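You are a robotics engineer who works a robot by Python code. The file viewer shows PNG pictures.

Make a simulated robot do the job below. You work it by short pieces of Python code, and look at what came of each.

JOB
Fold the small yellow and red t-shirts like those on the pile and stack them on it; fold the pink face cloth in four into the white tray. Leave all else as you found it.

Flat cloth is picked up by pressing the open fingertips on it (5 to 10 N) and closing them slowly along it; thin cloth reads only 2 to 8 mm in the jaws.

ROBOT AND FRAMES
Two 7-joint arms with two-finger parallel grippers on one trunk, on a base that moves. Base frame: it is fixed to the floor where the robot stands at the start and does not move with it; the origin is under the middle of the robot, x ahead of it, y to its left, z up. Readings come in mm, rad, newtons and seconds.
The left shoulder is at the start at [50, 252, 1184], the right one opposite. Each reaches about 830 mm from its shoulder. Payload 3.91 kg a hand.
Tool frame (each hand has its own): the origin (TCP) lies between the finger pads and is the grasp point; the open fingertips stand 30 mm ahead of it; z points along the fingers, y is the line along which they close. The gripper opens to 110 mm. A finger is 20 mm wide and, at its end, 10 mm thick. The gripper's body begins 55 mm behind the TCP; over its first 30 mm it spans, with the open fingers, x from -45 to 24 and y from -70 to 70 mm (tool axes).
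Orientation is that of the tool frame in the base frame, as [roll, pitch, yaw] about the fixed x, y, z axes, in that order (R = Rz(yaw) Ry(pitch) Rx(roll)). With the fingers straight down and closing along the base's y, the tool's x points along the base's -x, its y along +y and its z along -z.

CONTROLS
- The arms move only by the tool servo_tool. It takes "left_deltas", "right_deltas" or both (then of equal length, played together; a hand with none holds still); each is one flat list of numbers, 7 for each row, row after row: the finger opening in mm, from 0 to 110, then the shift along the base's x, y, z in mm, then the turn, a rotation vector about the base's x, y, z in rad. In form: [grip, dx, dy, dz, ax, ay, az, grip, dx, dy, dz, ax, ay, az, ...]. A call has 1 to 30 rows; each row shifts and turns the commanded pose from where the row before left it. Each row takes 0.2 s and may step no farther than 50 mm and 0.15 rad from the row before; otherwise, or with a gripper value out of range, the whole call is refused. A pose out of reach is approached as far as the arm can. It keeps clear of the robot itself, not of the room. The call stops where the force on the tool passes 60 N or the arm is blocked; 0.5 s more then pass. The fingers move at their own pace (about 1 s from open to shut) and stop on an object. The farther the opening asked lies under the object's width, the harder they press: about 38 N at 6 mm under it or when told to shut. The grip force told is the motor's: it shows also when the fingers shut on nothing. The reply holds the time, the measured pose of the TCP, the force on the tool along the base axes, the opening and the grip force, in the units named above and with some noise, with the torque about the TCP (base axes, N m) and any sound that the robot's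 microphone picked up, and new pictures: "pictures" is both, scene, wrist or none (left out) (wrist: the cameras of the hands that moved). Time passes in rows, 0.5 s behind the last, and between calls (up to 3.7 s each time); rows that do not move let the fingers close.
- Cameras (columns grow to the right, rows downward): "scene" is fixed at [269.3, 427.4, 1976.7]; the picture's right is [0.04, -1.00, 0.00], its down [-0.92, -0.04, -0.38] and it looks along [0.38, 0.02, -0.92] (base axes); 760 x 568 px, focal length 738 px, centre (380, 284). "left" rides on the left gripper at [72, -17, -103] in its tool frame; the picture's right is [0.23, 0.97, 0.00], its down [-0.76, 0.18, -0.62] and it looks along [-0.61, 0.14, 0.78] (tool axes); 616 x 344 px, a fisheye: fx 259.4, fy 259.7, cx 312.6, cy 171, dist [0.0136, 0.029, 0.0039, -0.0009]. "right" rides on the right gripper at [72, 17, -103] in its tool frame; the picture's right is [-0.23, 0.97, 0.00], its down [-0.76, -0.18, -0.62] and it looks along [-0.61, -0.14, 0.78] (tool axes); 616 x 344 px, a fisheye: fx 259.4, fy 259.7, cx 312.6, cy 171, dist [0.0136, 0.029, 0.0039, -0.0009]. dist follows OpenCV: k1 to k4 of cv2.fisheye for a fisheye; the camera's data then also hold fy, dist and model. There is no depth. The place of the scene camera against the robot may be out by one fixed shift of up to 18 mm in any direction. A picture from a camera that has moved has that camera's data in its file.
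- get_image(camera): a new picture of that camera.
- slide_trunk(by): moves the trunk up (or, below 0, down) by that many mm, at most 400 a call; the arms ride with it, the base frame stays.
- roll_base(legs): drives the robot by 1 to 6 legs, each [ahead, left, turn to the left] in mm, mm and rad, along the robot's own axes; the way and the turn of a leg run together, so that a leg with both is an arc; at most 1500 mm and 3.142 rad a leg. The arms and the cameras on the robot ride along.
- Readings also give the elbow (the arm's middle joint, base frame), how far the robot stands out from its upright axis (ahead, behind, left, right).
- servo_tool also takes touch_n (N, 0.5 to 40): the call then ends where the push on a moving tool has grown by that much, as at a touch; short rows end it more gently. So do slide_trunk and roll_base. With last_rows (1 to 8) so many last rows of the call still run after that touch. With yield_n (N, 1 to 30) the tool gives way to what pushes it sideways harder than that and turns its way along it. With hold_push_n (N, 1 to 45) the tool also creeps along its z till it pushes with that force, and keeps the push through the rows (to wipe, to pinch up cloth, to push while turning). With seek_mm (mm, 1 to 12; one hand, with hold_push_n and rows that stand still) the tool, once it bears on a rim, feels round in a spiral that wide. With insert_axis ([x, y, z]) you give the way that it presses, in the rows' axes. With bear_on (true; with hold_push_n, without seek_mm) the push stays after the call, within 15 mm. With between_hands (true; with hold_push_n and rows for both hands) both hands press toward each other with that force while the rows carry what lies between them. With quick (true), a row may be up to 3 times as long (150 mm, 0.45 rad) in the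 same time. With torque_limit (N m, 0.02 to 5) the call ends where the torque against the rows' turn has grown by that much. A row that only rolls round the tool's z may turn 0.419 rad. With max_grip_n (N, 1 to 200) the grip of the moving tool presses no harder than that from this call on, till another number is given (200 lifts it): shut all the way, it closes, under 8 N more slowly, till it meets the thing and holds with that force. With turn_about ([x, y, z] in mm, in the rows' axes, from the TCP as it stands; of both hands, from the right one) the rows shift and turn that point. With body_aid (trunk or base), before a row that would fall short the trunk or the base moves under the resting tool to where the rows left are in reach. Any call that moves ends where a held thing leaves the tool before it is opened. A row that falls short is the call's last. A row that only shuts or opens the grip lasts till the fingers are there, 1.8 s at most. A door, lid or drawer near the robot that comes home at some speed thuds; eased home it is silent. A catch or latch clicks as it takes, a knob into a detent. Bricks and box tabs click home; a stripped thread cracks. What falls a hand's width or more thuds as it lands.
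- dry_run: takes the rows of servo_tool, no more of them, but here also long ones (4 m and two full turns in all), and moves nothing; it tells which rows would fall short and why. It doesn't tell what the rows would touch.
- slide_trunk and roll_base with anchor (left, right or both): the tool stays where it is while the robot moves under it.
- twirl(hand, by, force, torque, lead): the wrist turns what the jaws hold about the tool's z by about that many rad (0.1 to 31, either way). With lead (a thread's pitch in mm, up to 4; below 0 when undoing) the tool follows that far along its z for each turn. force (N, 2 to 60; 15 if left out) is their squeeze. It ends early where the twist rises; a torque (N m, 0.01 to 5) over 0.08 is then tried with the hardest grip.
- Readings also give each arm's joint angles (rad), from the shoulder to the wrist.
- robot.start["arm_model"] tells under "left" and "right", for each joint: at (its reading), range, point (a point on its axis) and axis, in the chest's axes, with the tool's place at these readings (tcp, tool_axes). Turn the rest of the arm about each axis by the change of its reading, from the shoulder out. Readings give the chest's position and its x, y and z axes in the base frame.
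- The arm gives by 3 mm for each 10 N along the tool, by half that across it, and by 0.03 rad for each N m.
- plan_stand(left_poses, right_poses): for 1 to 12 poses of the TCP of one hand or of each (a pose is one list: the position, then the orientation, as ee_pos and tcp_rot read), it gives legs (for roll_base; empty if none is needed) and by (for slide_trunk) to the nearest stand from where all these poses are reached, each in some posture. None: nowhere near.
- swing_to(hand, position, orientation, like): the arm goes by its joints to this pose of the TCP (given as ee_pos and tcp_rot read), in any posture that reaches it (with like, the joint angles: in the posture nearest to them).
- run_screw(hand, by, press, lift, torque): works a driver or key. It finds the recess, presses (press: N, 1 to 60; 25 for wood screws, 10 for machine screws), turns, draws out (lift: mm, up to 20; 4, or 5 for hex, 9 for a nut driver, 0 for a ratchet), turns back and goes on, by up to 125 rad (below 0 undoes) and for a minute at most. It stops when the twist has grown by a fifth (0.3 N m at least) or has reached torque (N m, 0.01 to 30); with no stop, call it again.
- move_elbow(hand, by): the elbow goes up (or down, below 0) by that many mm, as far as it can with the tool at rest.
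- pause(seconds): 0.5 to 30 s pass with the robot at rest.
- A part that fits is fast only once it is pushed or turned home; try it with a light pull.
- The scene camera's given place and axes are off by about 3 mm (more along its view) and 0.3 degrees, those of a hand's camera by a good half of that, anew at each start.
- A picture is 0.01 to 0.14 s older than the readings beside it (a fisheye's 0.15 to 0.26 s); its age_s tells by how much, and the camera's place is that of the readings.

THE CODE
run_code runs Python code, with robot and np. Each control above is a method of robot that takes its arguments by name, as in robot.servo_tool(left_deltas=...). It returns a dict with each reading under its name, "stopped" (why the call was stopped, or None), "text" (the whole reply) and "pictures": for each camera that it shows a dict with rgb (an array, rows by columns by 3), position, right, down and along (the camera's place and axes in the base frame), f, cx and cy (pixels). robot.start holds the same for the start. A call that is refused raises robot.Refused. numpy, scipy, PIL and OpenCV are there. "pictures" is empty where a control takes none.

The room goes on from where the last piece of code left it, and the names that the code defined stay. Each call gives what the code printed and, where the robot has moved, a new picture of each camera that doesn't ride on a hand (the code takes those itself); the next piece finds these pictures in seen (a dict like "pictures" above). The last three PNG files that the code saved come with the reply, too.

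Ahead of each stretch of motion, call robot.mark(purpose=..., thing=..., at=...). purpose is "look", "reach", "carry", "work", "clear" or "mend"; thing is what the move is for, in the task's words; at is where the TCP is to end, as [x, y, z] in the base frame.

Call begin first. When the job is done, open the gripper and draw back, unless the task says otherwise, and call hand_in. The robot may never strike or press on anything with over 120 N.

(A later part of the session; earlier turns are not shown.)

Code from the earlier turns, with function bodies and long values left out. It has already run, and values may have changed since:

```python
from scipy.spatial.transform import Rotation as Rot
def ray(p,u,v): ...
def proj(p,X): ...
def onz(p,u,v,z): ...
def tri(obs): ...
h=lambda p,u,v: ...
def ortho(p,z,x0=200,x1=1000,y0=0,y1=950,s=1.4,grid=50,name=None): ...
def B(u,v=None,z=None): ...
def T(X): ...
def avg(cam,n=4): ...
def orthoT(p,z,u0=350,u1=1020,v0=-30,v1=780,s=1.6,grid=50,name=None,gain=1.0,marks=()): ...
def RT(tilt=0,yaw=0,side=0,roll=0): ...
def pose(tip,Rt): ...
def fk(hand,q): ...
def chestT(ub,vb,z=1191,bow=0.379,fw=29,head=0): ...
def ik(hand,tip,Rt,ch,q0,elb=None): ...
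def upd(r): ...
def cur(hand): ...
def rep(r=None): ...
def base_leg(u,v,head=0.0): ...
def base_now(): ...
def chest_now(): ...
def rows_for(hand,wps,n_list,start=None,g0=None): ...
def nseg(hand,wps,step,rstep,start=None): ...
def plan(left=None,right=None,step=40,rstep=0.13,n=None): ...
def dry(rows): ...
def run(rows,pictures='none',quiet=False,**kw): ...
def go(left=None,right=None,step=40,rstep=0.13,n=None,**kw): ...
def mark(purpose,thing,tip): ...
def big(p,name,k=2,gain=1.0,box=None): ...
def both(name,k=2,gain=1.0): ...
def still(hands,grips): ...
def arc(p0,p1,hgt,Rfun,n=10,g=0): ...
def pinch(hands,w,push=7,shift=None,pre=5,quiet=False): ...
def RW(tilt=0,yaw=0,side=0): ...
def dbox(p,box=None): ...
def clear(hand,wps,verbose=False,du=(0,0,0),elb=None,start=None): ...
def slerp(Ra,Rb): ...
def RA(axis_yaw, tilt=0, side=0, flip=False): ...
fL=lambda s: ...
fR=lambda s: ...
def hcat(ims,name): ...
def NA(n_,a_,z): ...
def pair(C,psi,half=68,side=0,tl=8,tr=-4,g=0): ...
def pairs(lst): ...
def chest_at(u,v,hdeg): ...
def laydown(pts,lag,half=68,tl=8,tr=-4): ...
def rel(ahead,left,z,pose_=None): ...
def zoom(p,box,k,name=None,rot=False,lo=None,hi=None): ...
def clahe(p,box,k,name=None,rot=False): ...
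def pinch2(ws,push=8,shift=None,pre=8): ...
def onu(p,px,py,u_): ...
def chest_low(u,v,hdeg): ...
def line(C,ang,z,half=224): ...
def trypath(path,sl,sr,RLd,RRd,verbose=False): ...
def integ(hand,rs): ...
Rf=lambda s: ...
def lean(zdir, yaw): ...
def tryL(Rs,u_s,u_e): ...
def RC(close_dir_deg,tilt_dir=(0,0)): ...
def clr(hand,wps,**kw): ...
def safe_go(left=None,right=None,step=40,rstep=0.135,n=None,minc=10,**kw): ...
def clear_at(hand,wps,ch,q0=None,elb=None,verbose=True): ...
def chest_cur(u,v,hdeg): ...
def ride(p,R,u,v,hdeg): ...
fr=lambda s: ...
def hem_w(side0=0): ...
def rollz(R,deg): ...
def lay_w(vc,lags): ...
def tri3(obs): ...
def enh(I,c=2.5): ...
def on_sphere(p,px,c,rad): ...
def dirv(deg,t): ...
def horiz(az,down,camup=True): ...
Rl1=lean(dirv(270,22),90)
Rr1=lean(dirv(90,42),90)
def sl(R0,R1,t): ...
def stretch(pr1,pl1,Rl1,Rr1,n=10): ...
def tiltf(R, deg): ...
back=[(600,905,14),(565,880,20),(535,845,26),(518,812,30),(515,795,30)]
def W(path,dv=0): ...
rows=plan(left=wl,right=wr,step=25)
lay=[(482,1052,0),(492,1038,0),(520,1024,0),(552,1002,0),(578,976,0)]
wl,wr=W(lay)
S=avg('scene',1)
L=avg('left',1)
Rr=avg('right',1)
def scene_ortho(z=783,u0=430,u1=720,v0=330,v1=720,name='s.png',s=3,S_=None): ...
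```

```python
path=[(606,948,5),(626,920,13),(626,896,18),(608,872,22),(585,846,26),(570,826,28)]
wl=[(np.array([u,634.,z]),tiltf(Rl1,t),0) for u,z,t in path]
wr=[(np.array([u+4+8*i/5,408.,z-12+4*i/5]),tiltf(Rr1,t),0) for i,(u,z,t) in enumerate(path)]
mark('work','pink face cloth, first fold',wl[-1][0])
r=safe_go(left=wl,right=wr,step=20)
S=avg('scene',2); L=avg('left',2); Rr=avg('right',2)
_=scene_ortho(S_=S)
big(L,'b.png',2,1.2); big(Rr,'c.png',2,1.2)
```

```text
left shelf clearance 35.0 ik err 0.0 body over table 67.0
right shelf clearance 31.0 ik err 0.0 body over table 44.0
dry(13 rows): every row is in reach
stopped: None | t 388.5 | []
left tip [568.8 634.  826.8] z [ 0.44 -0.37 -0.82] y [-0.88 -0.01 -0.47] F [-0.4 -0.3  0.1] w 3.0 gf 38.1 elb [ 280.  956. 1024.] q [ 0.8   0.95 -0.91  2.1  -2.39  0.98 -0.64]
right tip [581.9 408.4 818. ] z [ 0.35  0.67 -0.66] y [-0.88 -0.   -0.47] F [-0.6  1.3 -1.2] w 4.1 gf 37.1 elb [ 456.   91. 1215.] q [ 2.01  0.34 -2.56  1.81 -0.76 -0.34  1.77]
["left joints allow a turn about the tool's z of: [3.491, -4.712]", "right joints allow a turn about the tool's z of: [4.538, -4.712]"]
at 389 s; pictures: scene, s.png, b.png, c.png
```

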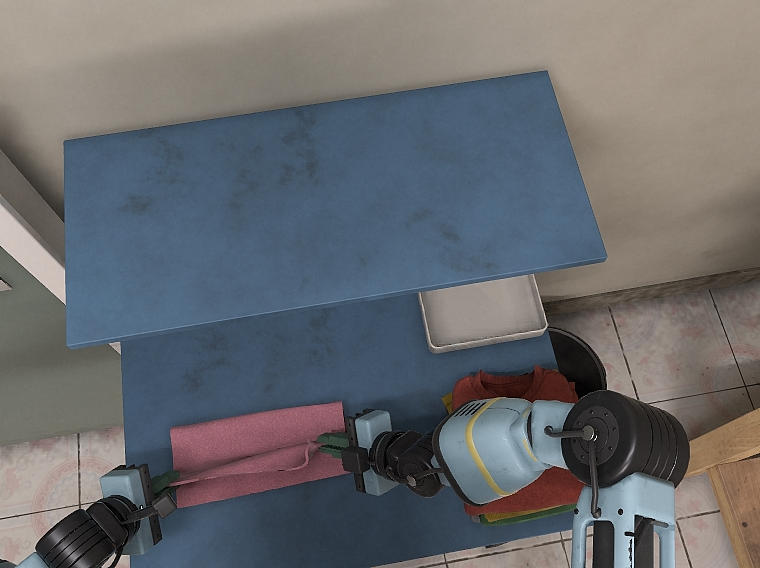

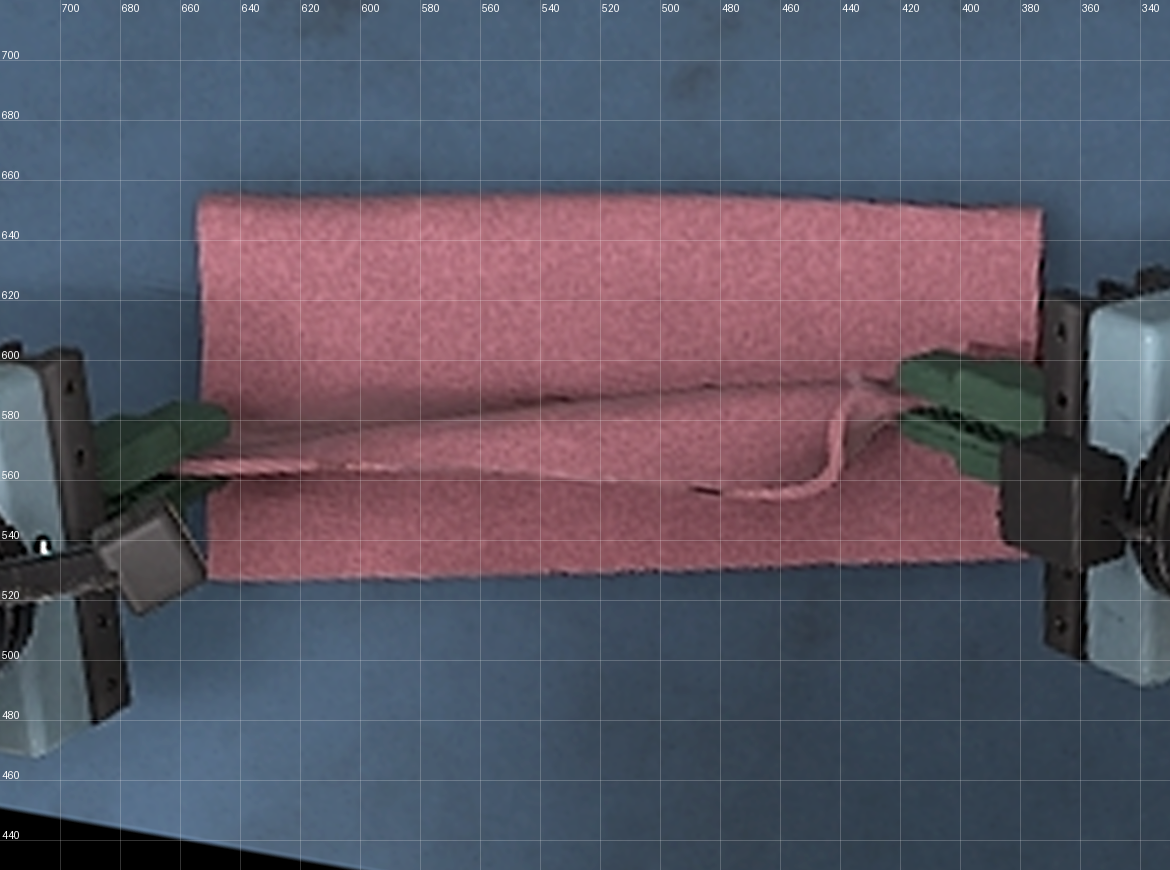

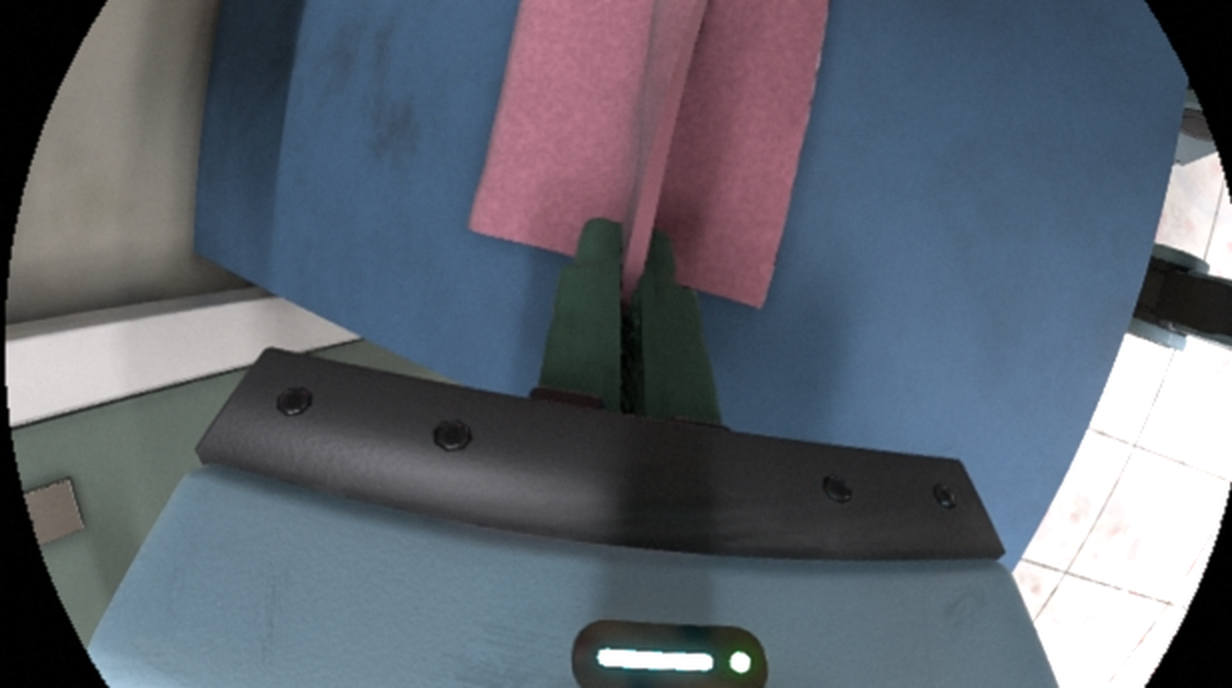

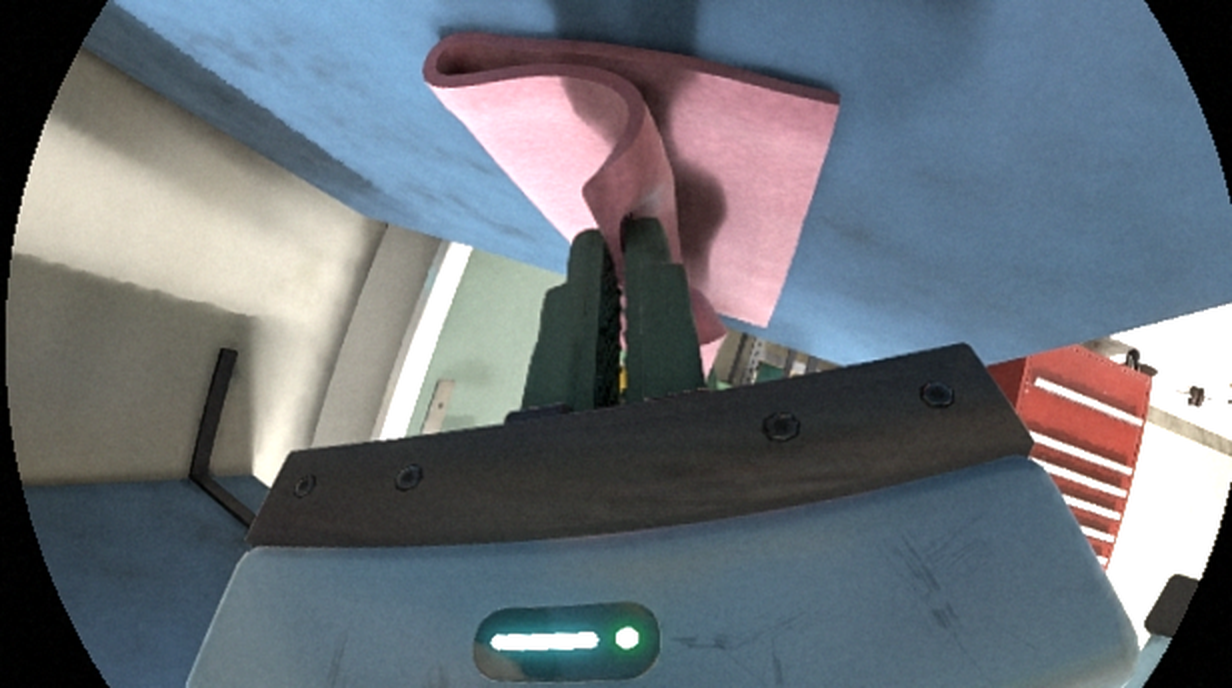

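```python
pL=[(585,862,27),(612,896,24),(636,906,22),(643,898,22),(642,880,23),(622,858,25),(598,838,27),(580,822,28)]
pR=[(597,852,27),(624,880,24),(650,888,22),(657,879,22),(656,862,23),(636,843,25),(614,826,27),(597,813,28)]
wl=[(np.array([u,634.,z]),tiltf(Rl1,t),0) for u,z,t in pL]
wr=[(np.array([u,407.,z]),tiltf(Rr1,t),0) for u,z,t in pR]
mark('work','pink face cloth, first fold',wl[-1][0])
r=safe_go(left=wl,right=wr,step=22)
S=avg('scene',2); L=avg('left',2); Rr=avg('right',2)
_=scene_ortho(S_=S)
big(L,'b.png',2,1.2); big(Rr,'c.png',2,1.2)
```

```text
left shelf clearance 53.0 ik err 0.0 body over table 63.0
right shelf clearance 55.0 ik err 0.0 body over table 39.0
dry(15 rows): every row is in reach
stopped: None | t 392.0 | []
left tip [579.6 633.5 820.6] z [ 0.43 -0.38 -0.82] y [-0.89  0.   -0.46] F [-0.4 -0.3  0. ] w 3.0 gf 38.2 elb [ 285.  951. 1019.] q [ 0.81  0.93 -0.91  2.05 -2.36  0.98 -0.68]
right tip [596.4 406.9 812.3] z [ 0.35  0.67 -0.66] y [-0.89  0.   -0.46] F [-0.8  1.6 -1.4] w 4.1 gf 37.5 elb [ 449.   73. 1192.] q [ 1.94  0.41 -2.45  1.74 -0.72 -0.23  1.66]
["left joints allow a turn about the tool's z of: [3.491, -4.712]", "right joints allow a turn about the tool's z of: [4.538, -4.887]"]
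at 392 s; pictures: scene, s.png, b.png, c.png
```

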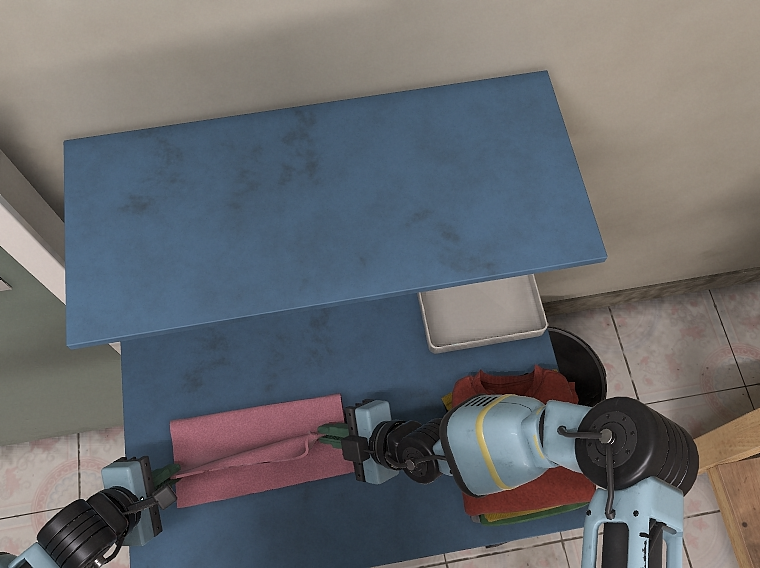

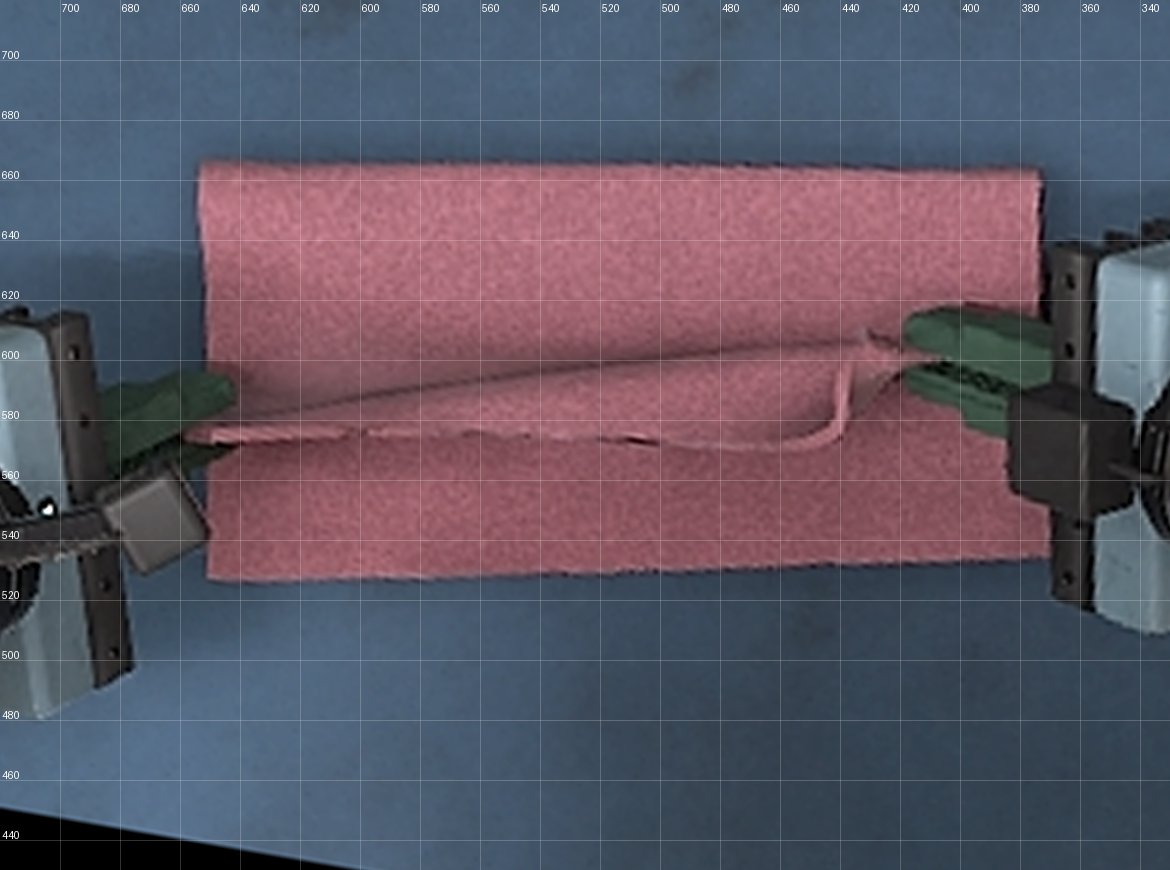

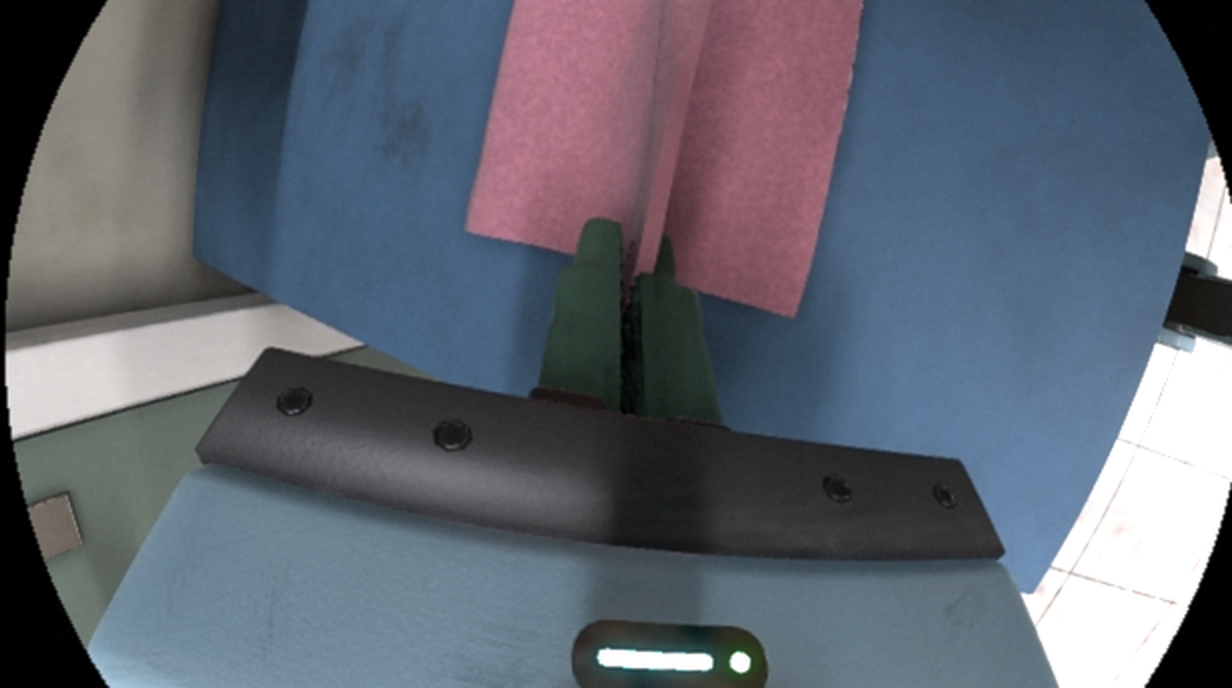

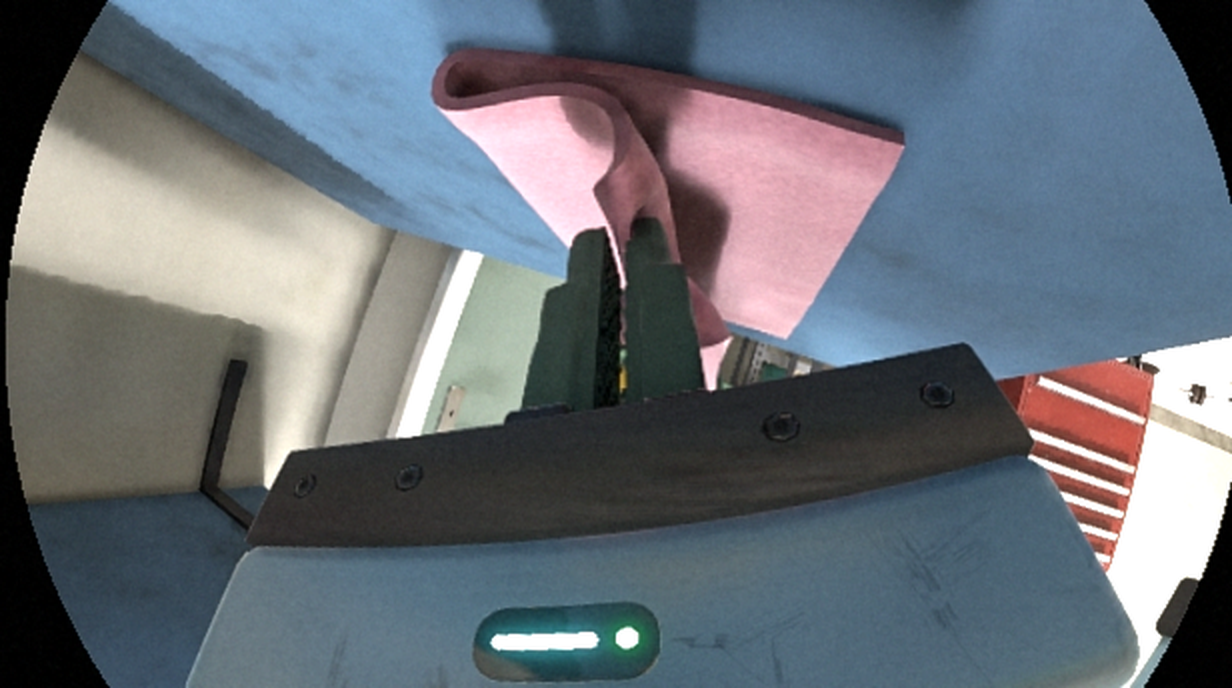

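```python
pL=[(598,858,27),(622,888,24),(640,900,22),(646,894,22),(644,878,23),(624,856,25),(598,836,27),(578,818,28)]
pR=[(616,850,27),(643,875,24),(664,884,22),(670,876,22),(668,859,23),(648,841,25),(622,824,27),(601,810,28)]
dv=[-3,-6,-8,-8,-8,-8,-8,-8]
wl=[(np.array([u,634.+d,z]),tiltf(Rl1,t),0) for (u,z,t),d in zip(pL,dv)]
wr=[(np.array([u,407.+d,z]),tiltf(Rr1,t),0) for (u,z,t),d in zip(pR,dv)]
mark('work','pink face cloth, first fold',wl[-1][0])
r=safe_go(left=wl,right=wr,step=22)
S=avg('scene',2); L=avg('left',2); Rr=avg('right',2)
_=scene_ortho(S_=S)
big(L,'b.png',2,1.2); big(Rr,'c.png',2,1.2)
```

```text
left shelf clearance 53.0 ik err 0.0 body over table 59.0
right shelf clearance 50.0 ik err 0.0 body over table 36.0
dry(14 rows): every row is in reach
stopped: None | t 395.2 | []
left tip [579.4 626.3 819.4] z [ 0.44 -0.37 -0.82] y [-0.88  0.   -0.48] F [-0.1 -0.5 -0.2] w 3.0 gf 37.9 elb [ 286.  946. 1012.] q [ 0.8   0.91 -0.9   2.06 -2.41  0.99 -0.66]
right tip [601.4 399.2 811. ] z [ 0.35  0.67 -0.65] y [-0.88 -0.   -0.47] F [-0.5  1.6 -1.5] w 4.1 gf 37.7 elb [ 445.   64. 1186.] q [ 1.92  0.44 -2.43  1.74 -0.73 -0.21  1.63]
["left joints allow a turn about the tool's z of: [3.491, -4.712]", "right joints allow a turn about the tool's z of: [4.712, -4.887]"]
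at 395 s; pictures: scene, s.png, b.png, c.png
```

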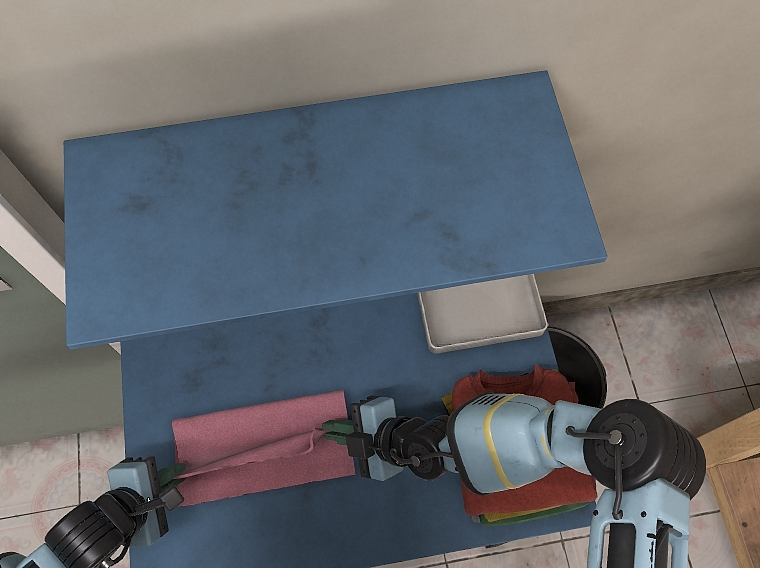

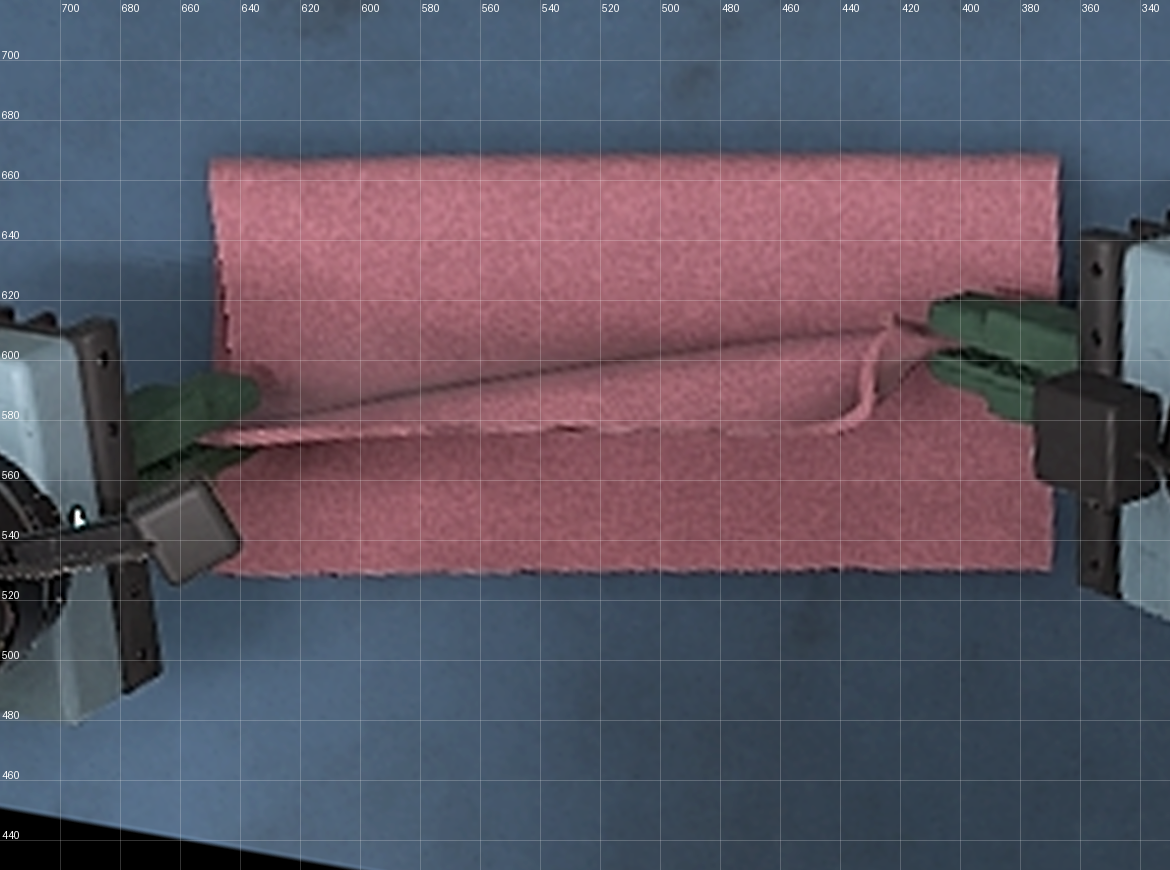

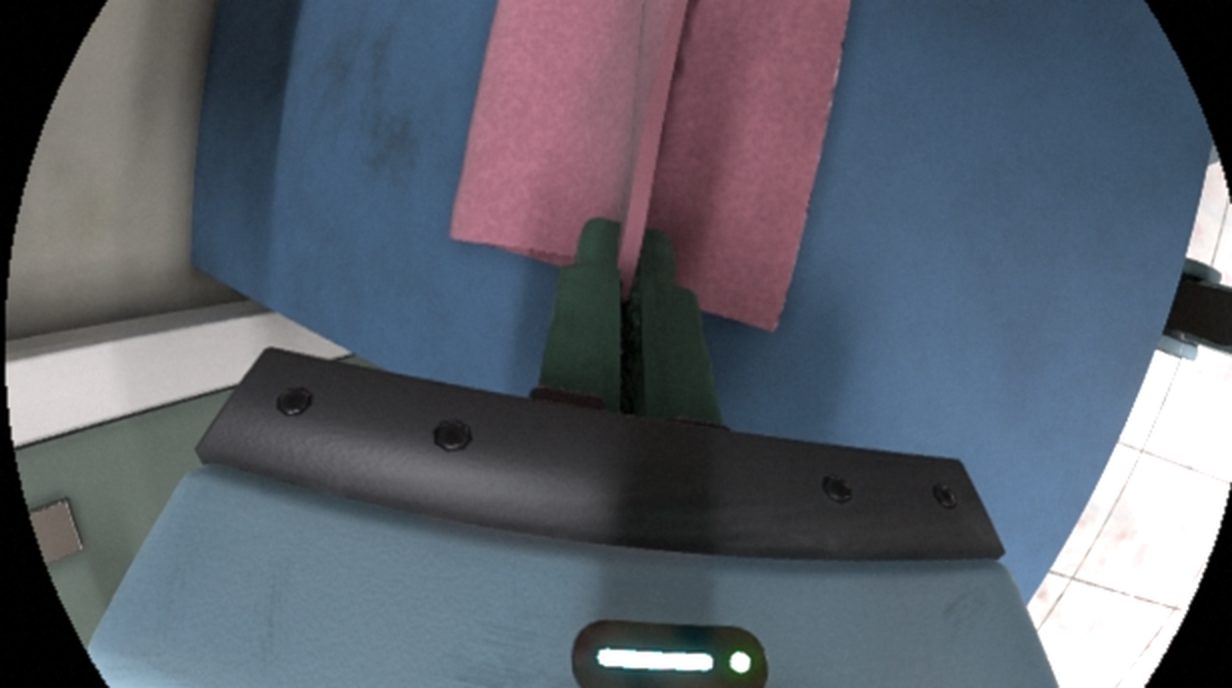

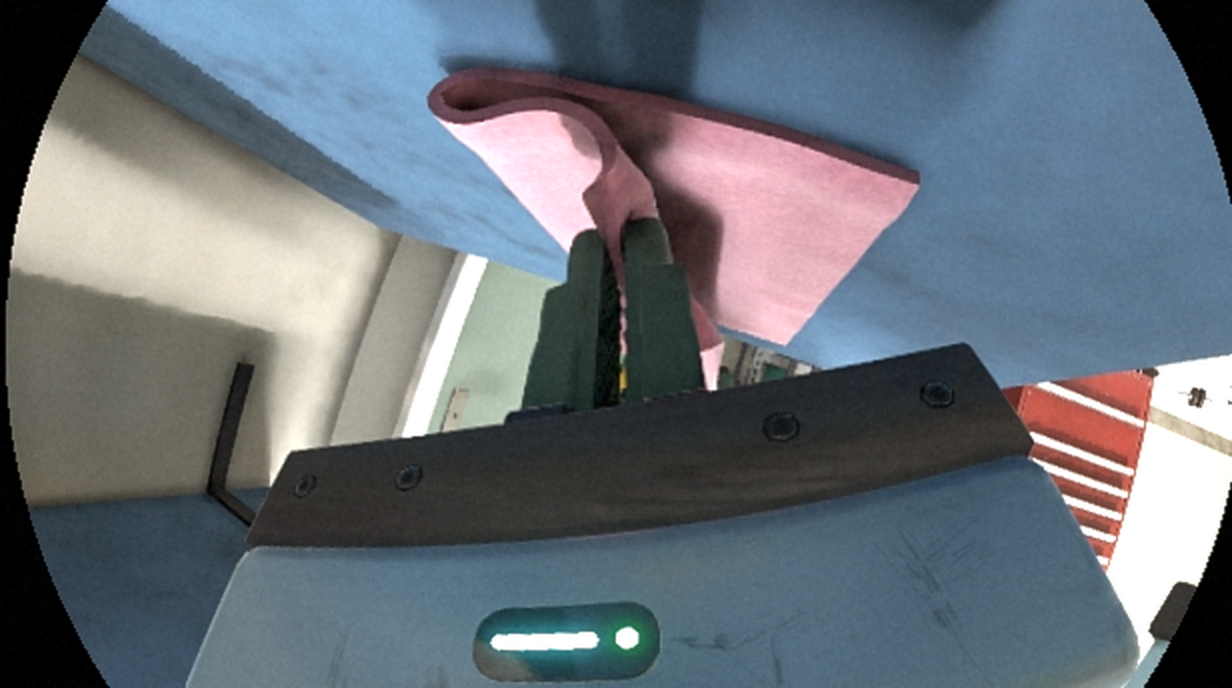

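```python
Rl_=tiltf(Rl1,28); Rr_=tiltf(Rr1,28)
wl=[(np.array([570,628,807.]),Rl_,0),(np.array([565,629,799.]),Rl_,0)]
wr=[(np.array([591,400,805.]),Rr_,0),(np.array([584,401,801.]),Rr_,0)]
mark('work','pink face cloth, first fold',wl[-1][0])
r=safe_go(left=wl,right=wr,step=10)
S=avg('scene',2); L=avg('left',2); Rr=avg('right',2)
_=scene_ortho(S_=S)
big(L,'b.png',2,1.2); big(Rr,'c.png',2,1.2)
```

```text
left shelf clearance 180.0 ik err 0.0 body over table 40.0
right shelf clearance 161.0 ik err 0.0 body over table 27.0
dry(3 rows): every row is in reach
stopped: None | t 396.2 | []
left tip [564.8 629.5 798.4] z [ 0.43 -0.37 -0.82] y [-0.89  0.   -0.46] F [-0.5 -0.9  0.3] w 3.0 gf 37.9 elb [ 275.  949. 1008.] q [ 0.75  0.92 -0.92  2.06 -2.44  0.95 -0.65]
right tip [584.7 401.2 800.4] z [ 0.35  0.67 -0.65] y [-0.88  0.   -0.47] F [-0.8  2.  -1.2] w 4.1 gf 37.8 elb [ 447.   66. 1182.] q [ 1.91  0.43 -2.46  1.77 -0.71 -0.27  1.61]
["left joints allow a turn about the tool's z of: [3.316, -4.189]", "right joints allow a turn about the tool's z of: [4.712, -4.887]"]
at 396 s; pictures: scene, s.png, b.png, c.png
```

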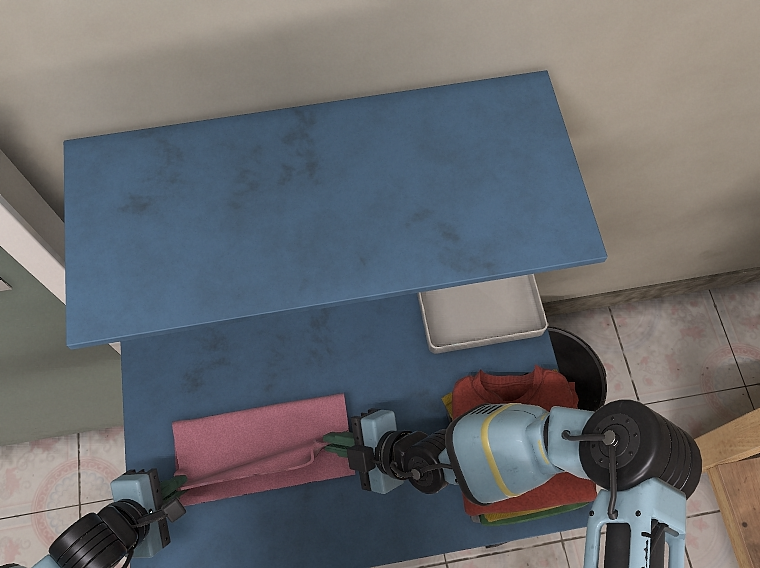

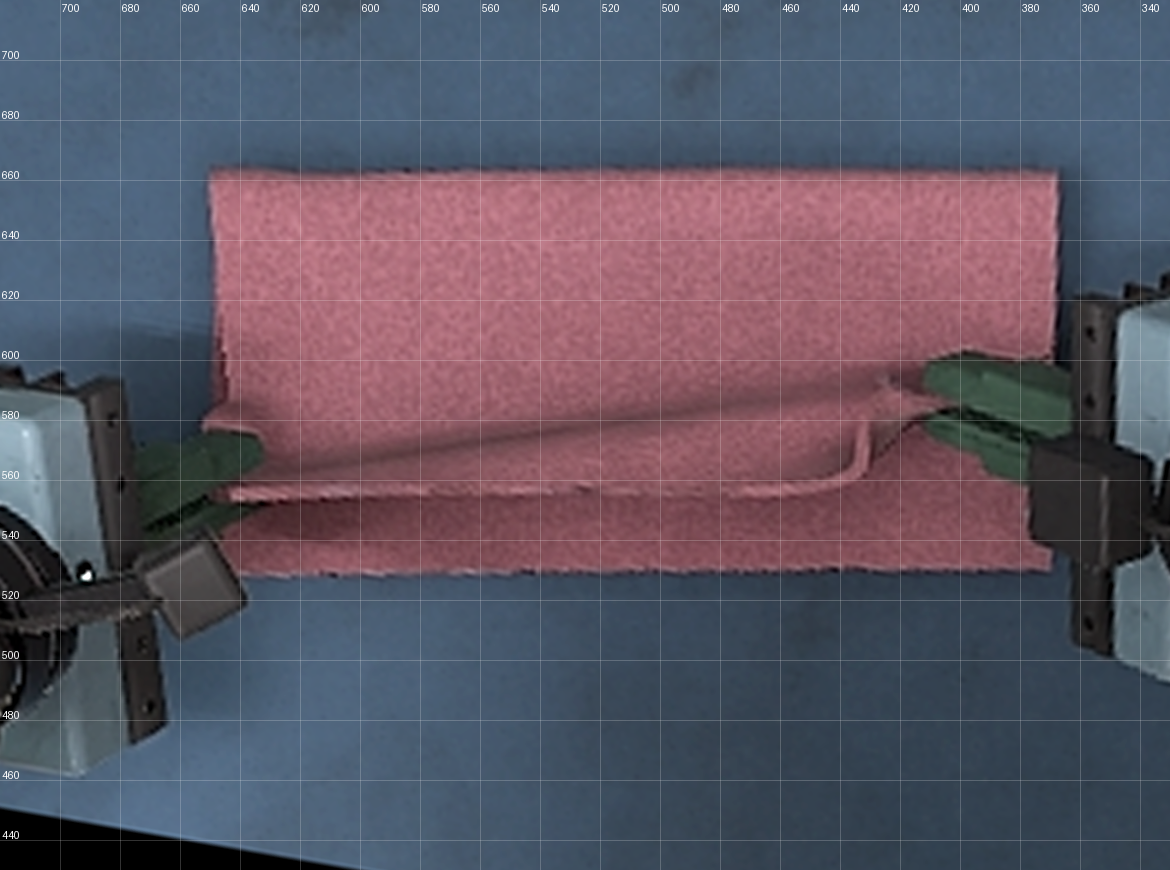

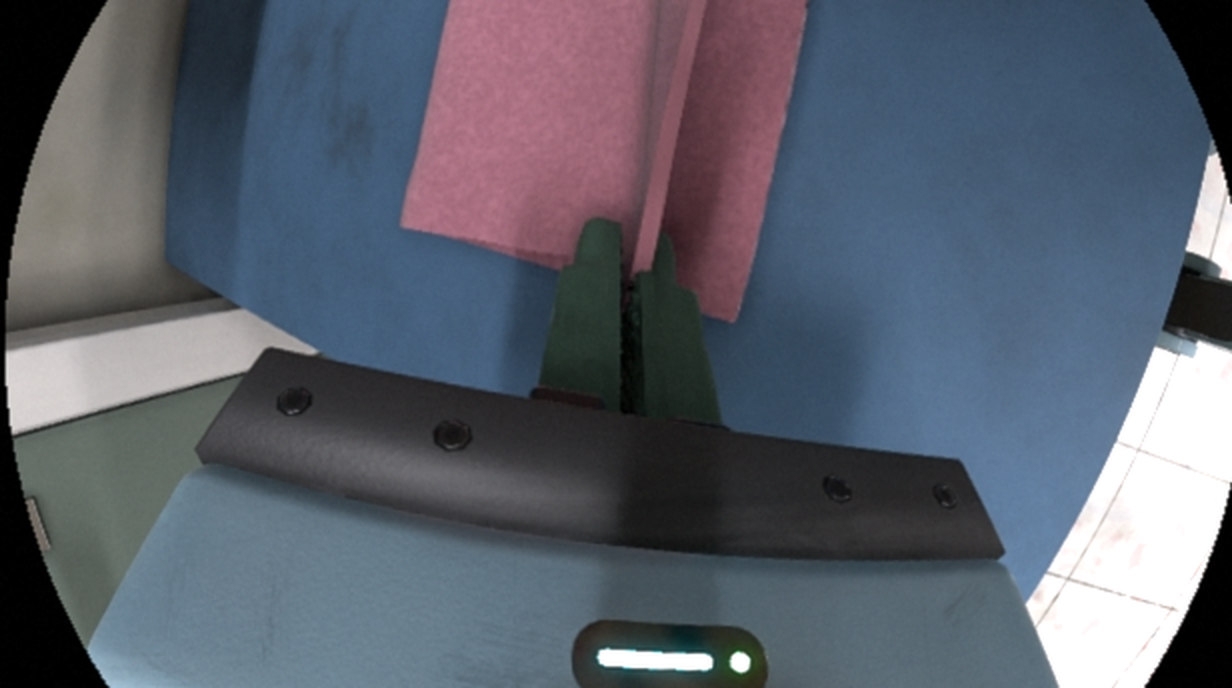

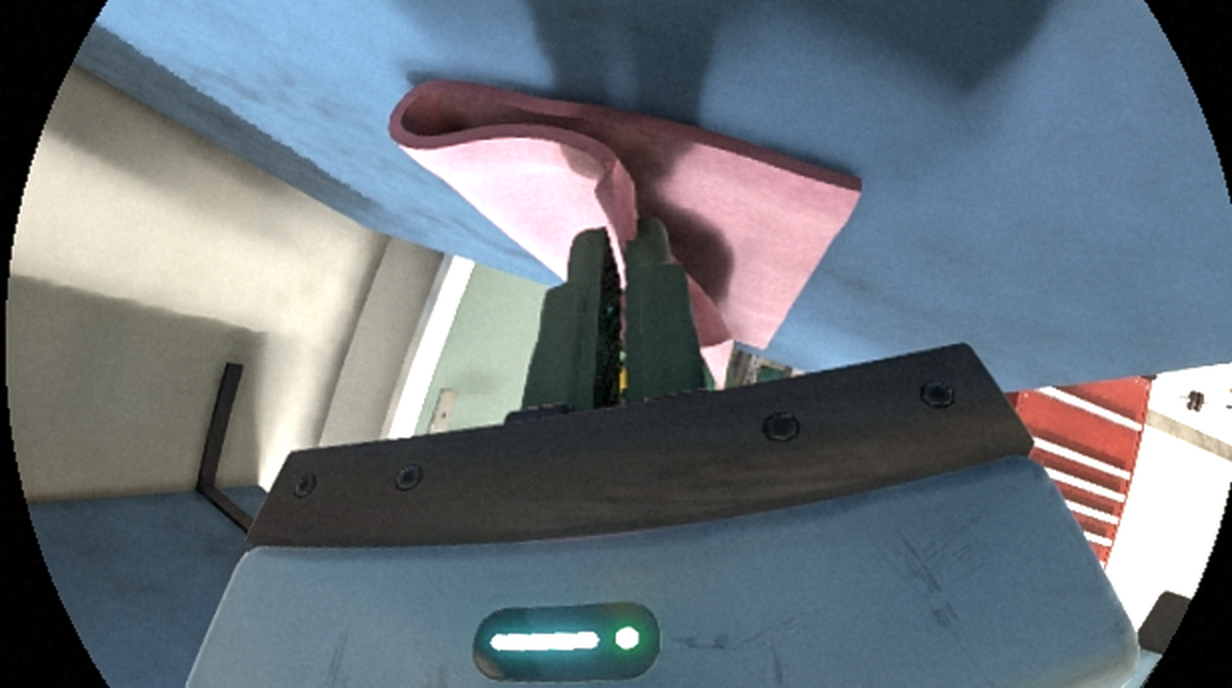

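```python
wl=[(np.array([565,629,801.]),Rl_,26),(np.array([563,630,803.]),Rl_,26),(np.array([540,634,804.]),Rl_,26),(np.array([508,642,807.]),Rl_,26),(np.array([490,650,835.]),Rl_,30)]
wr=[(np.array([584,401,803.]),Rr_,28),(np.array([582,400,805.]),Rr_,28),(np.array([555,391,806.]),Rr_,28),(np.array([515,378,809.]),Rr_,28),(np.array([495,372,840.]),Rr_,30)]
mark('clear','pink face cloth',wl[-1][0])
r=safe_go(left=wl,right=wr,step=13)
S=avg('scene',2); L=avg('left',2); Rr=avg('right',2)
_=scene_ortho(S_=S)
big(L,'b.png',2,1.2); big(Rr,'c.png',2,1.2)
```

```text
left shelf clearance 188.0 ik err 0.0 body over table 42.0
right shelf clearance 166.0 ik err 0.0 body over table 29.0
dry(12 rows): every row is in reach
stopped: None | t 399.1 | []
left tip [489.9 650.1 835.3] z [ 0.44 -0.37 -0.82] y [-0.88 -0.   -0.47] F [-0.3  0.3  0. ] w 30.0 gf 0.0 elb [ 232.  993. 1052.] q [ 0.6   1.13 -0.86  2.36 -2.53  0.95 -0.48]
right tip [495.3 370.9 840.3] z [ 0.35  0.67 -0.66] y [-0.89 -0.   -0.47] F [-0.7  1.1 -1.6] w 28.1 gf 0.1 elb [ 410.    2. 1200.] q [ 1.98  0.65 -2.48  2.16 -0.35 -0.41  1.1 ]
["left joints allow a turn about the tool's z of: [2.793, -4.712]", "right joints allow a turn about the tool's z of: [4.538, -4.189]"]
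at 400 s; pictures: scene, s.png, b.png, c.png
```

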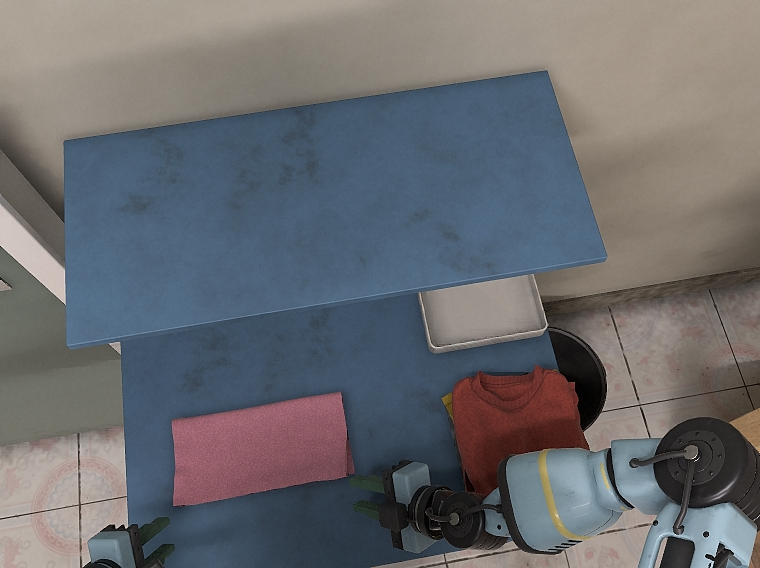

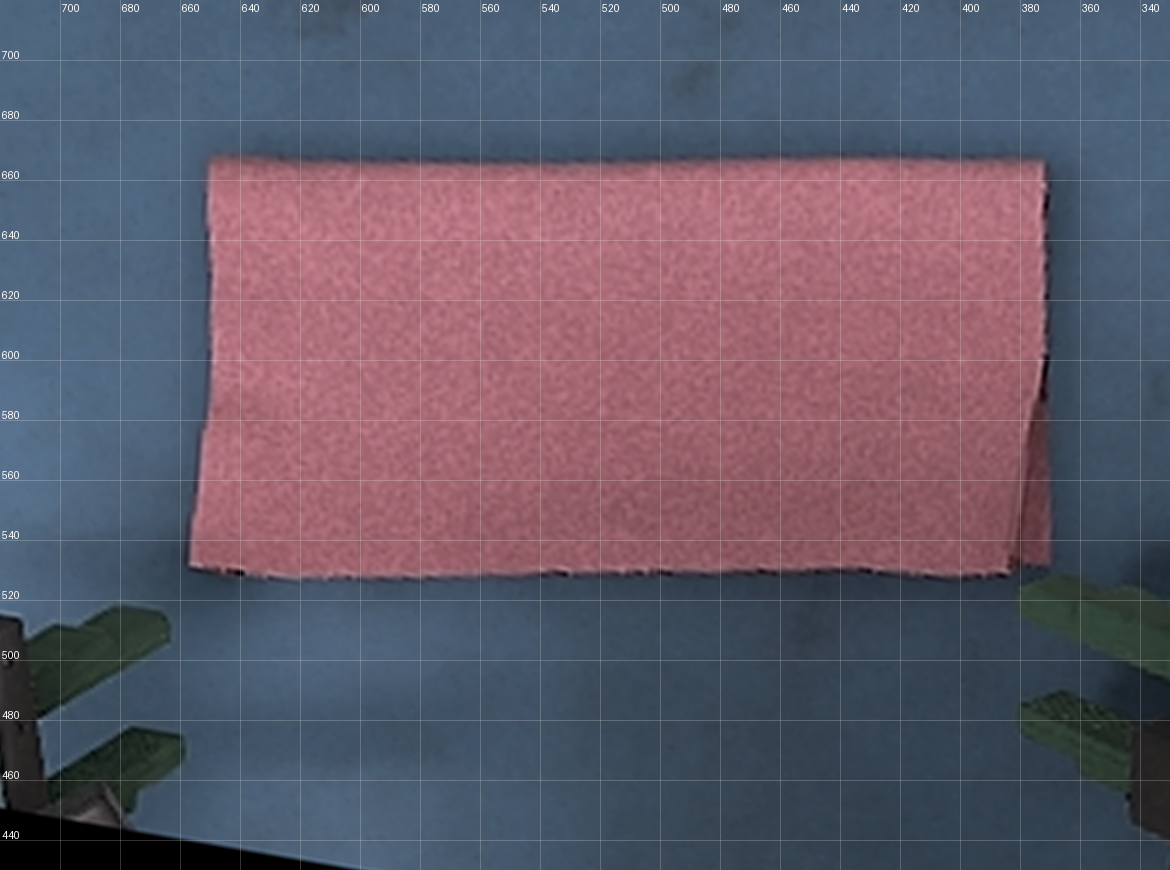

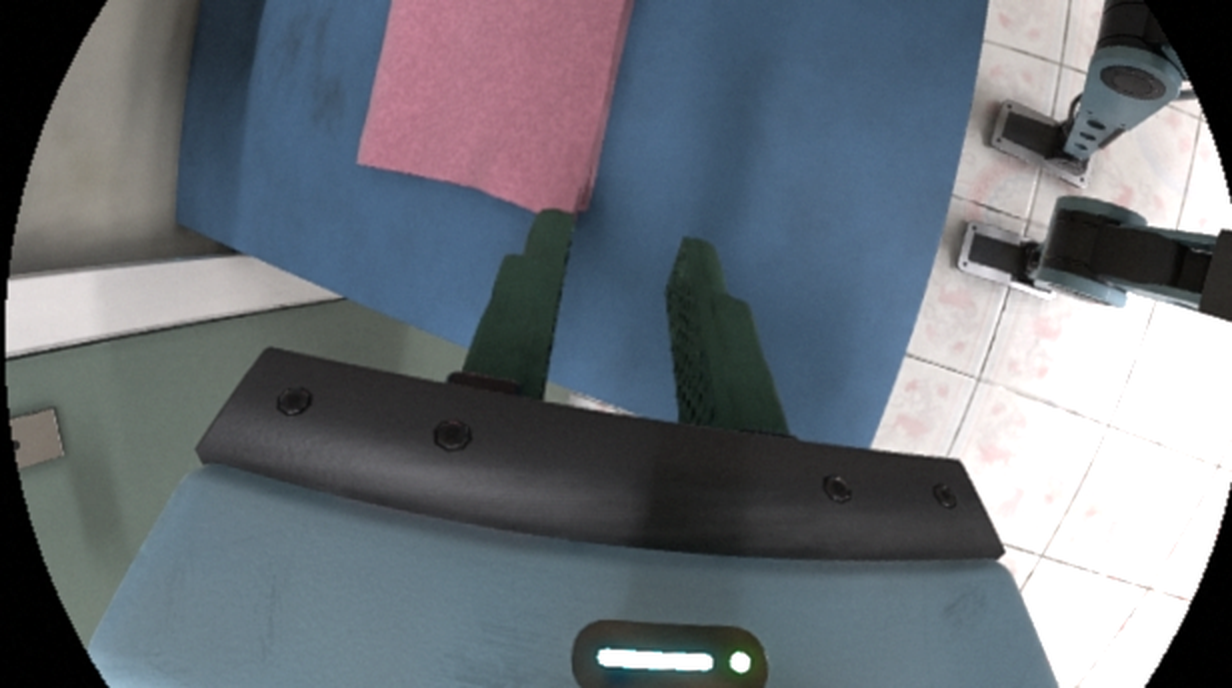

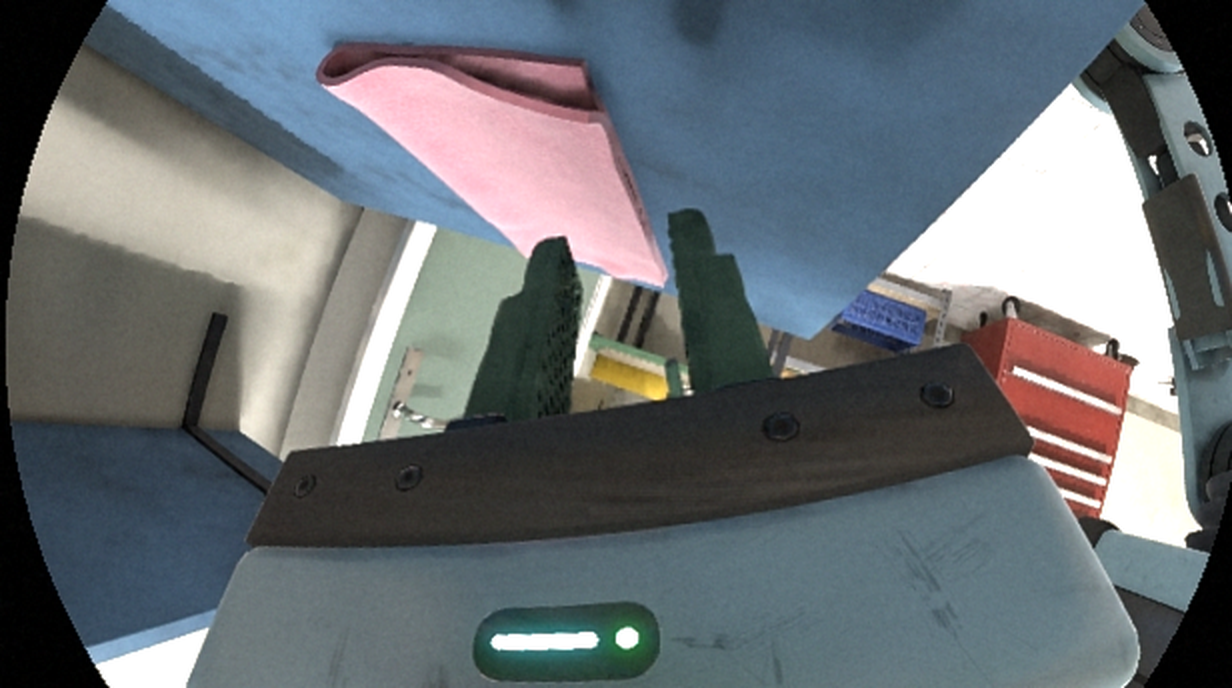

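```python
orthoT(L,785,500,700,540,700,5,20,'b.png',1.2)
orthoT(Rr,783,500,700,330,490,5,20,'c.png',1.0)
import dis,io
s=io.StringIO(); dis.dis(pinch2,file=s)
out=[]
for ln in s.getvalue().splitlines():
    p=ln.split()
    if '(' in ln: out.append(ln[ln.index('('):].strip())
print(' '.join(out))
```

```text
(max + NULL) (<code object <genexpr> at 0x7f0cbd98da70, file "code62", line 6>) (ws) (values + NULL|self) (n) (rows) (ws) (items + NULL|self) (to L7) (h_, w) (w) (pre) (*) (list + NULL) (np) (linspace + NULL|self) (w) (12) (n) (1) (+) (1) (None) (+) (0) (0) (+) (gs, w) (prev) (rs) (gs) (to L6) (g) (max + NULL) (g) (4) (ge, shift) (to L3) (h_, shift) (to L3) (np) (array + NULL|self) (shift, h_) (float) (prev, ge) (-) (*) (2) (/) (to L4) (np) (zeros + NULL|self) (3) (d) (np) (linalg) (norm + NULL|self) (d) (1e-06) (bool(<)) (to L5) (g, prev) (bool(!=)) (to L5) (g) (0) (bool(>)) (to L5) (np) (array + NULL|self) ((0, 0, -0.05)) (d) (rs) (append + NULL|self) (float + NULL) (g) (list + NULL) (B + NULL) (d) (+) ((0, 0, 0)) (+) (ge) (prev) (to L2) (rs, rows) (h_) (to L1) (run + NULL) (rows, push) (('hold_push_n',)) (.0) (to L3) (w) (int + NULL) (np) (ceil + NULL|self) (w) (12) (-) (4) (/) (to L2) (None) (INTRINSIC_STOPITERATION_ERROR)
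at 400 s; pictures: b.png, c.png
```

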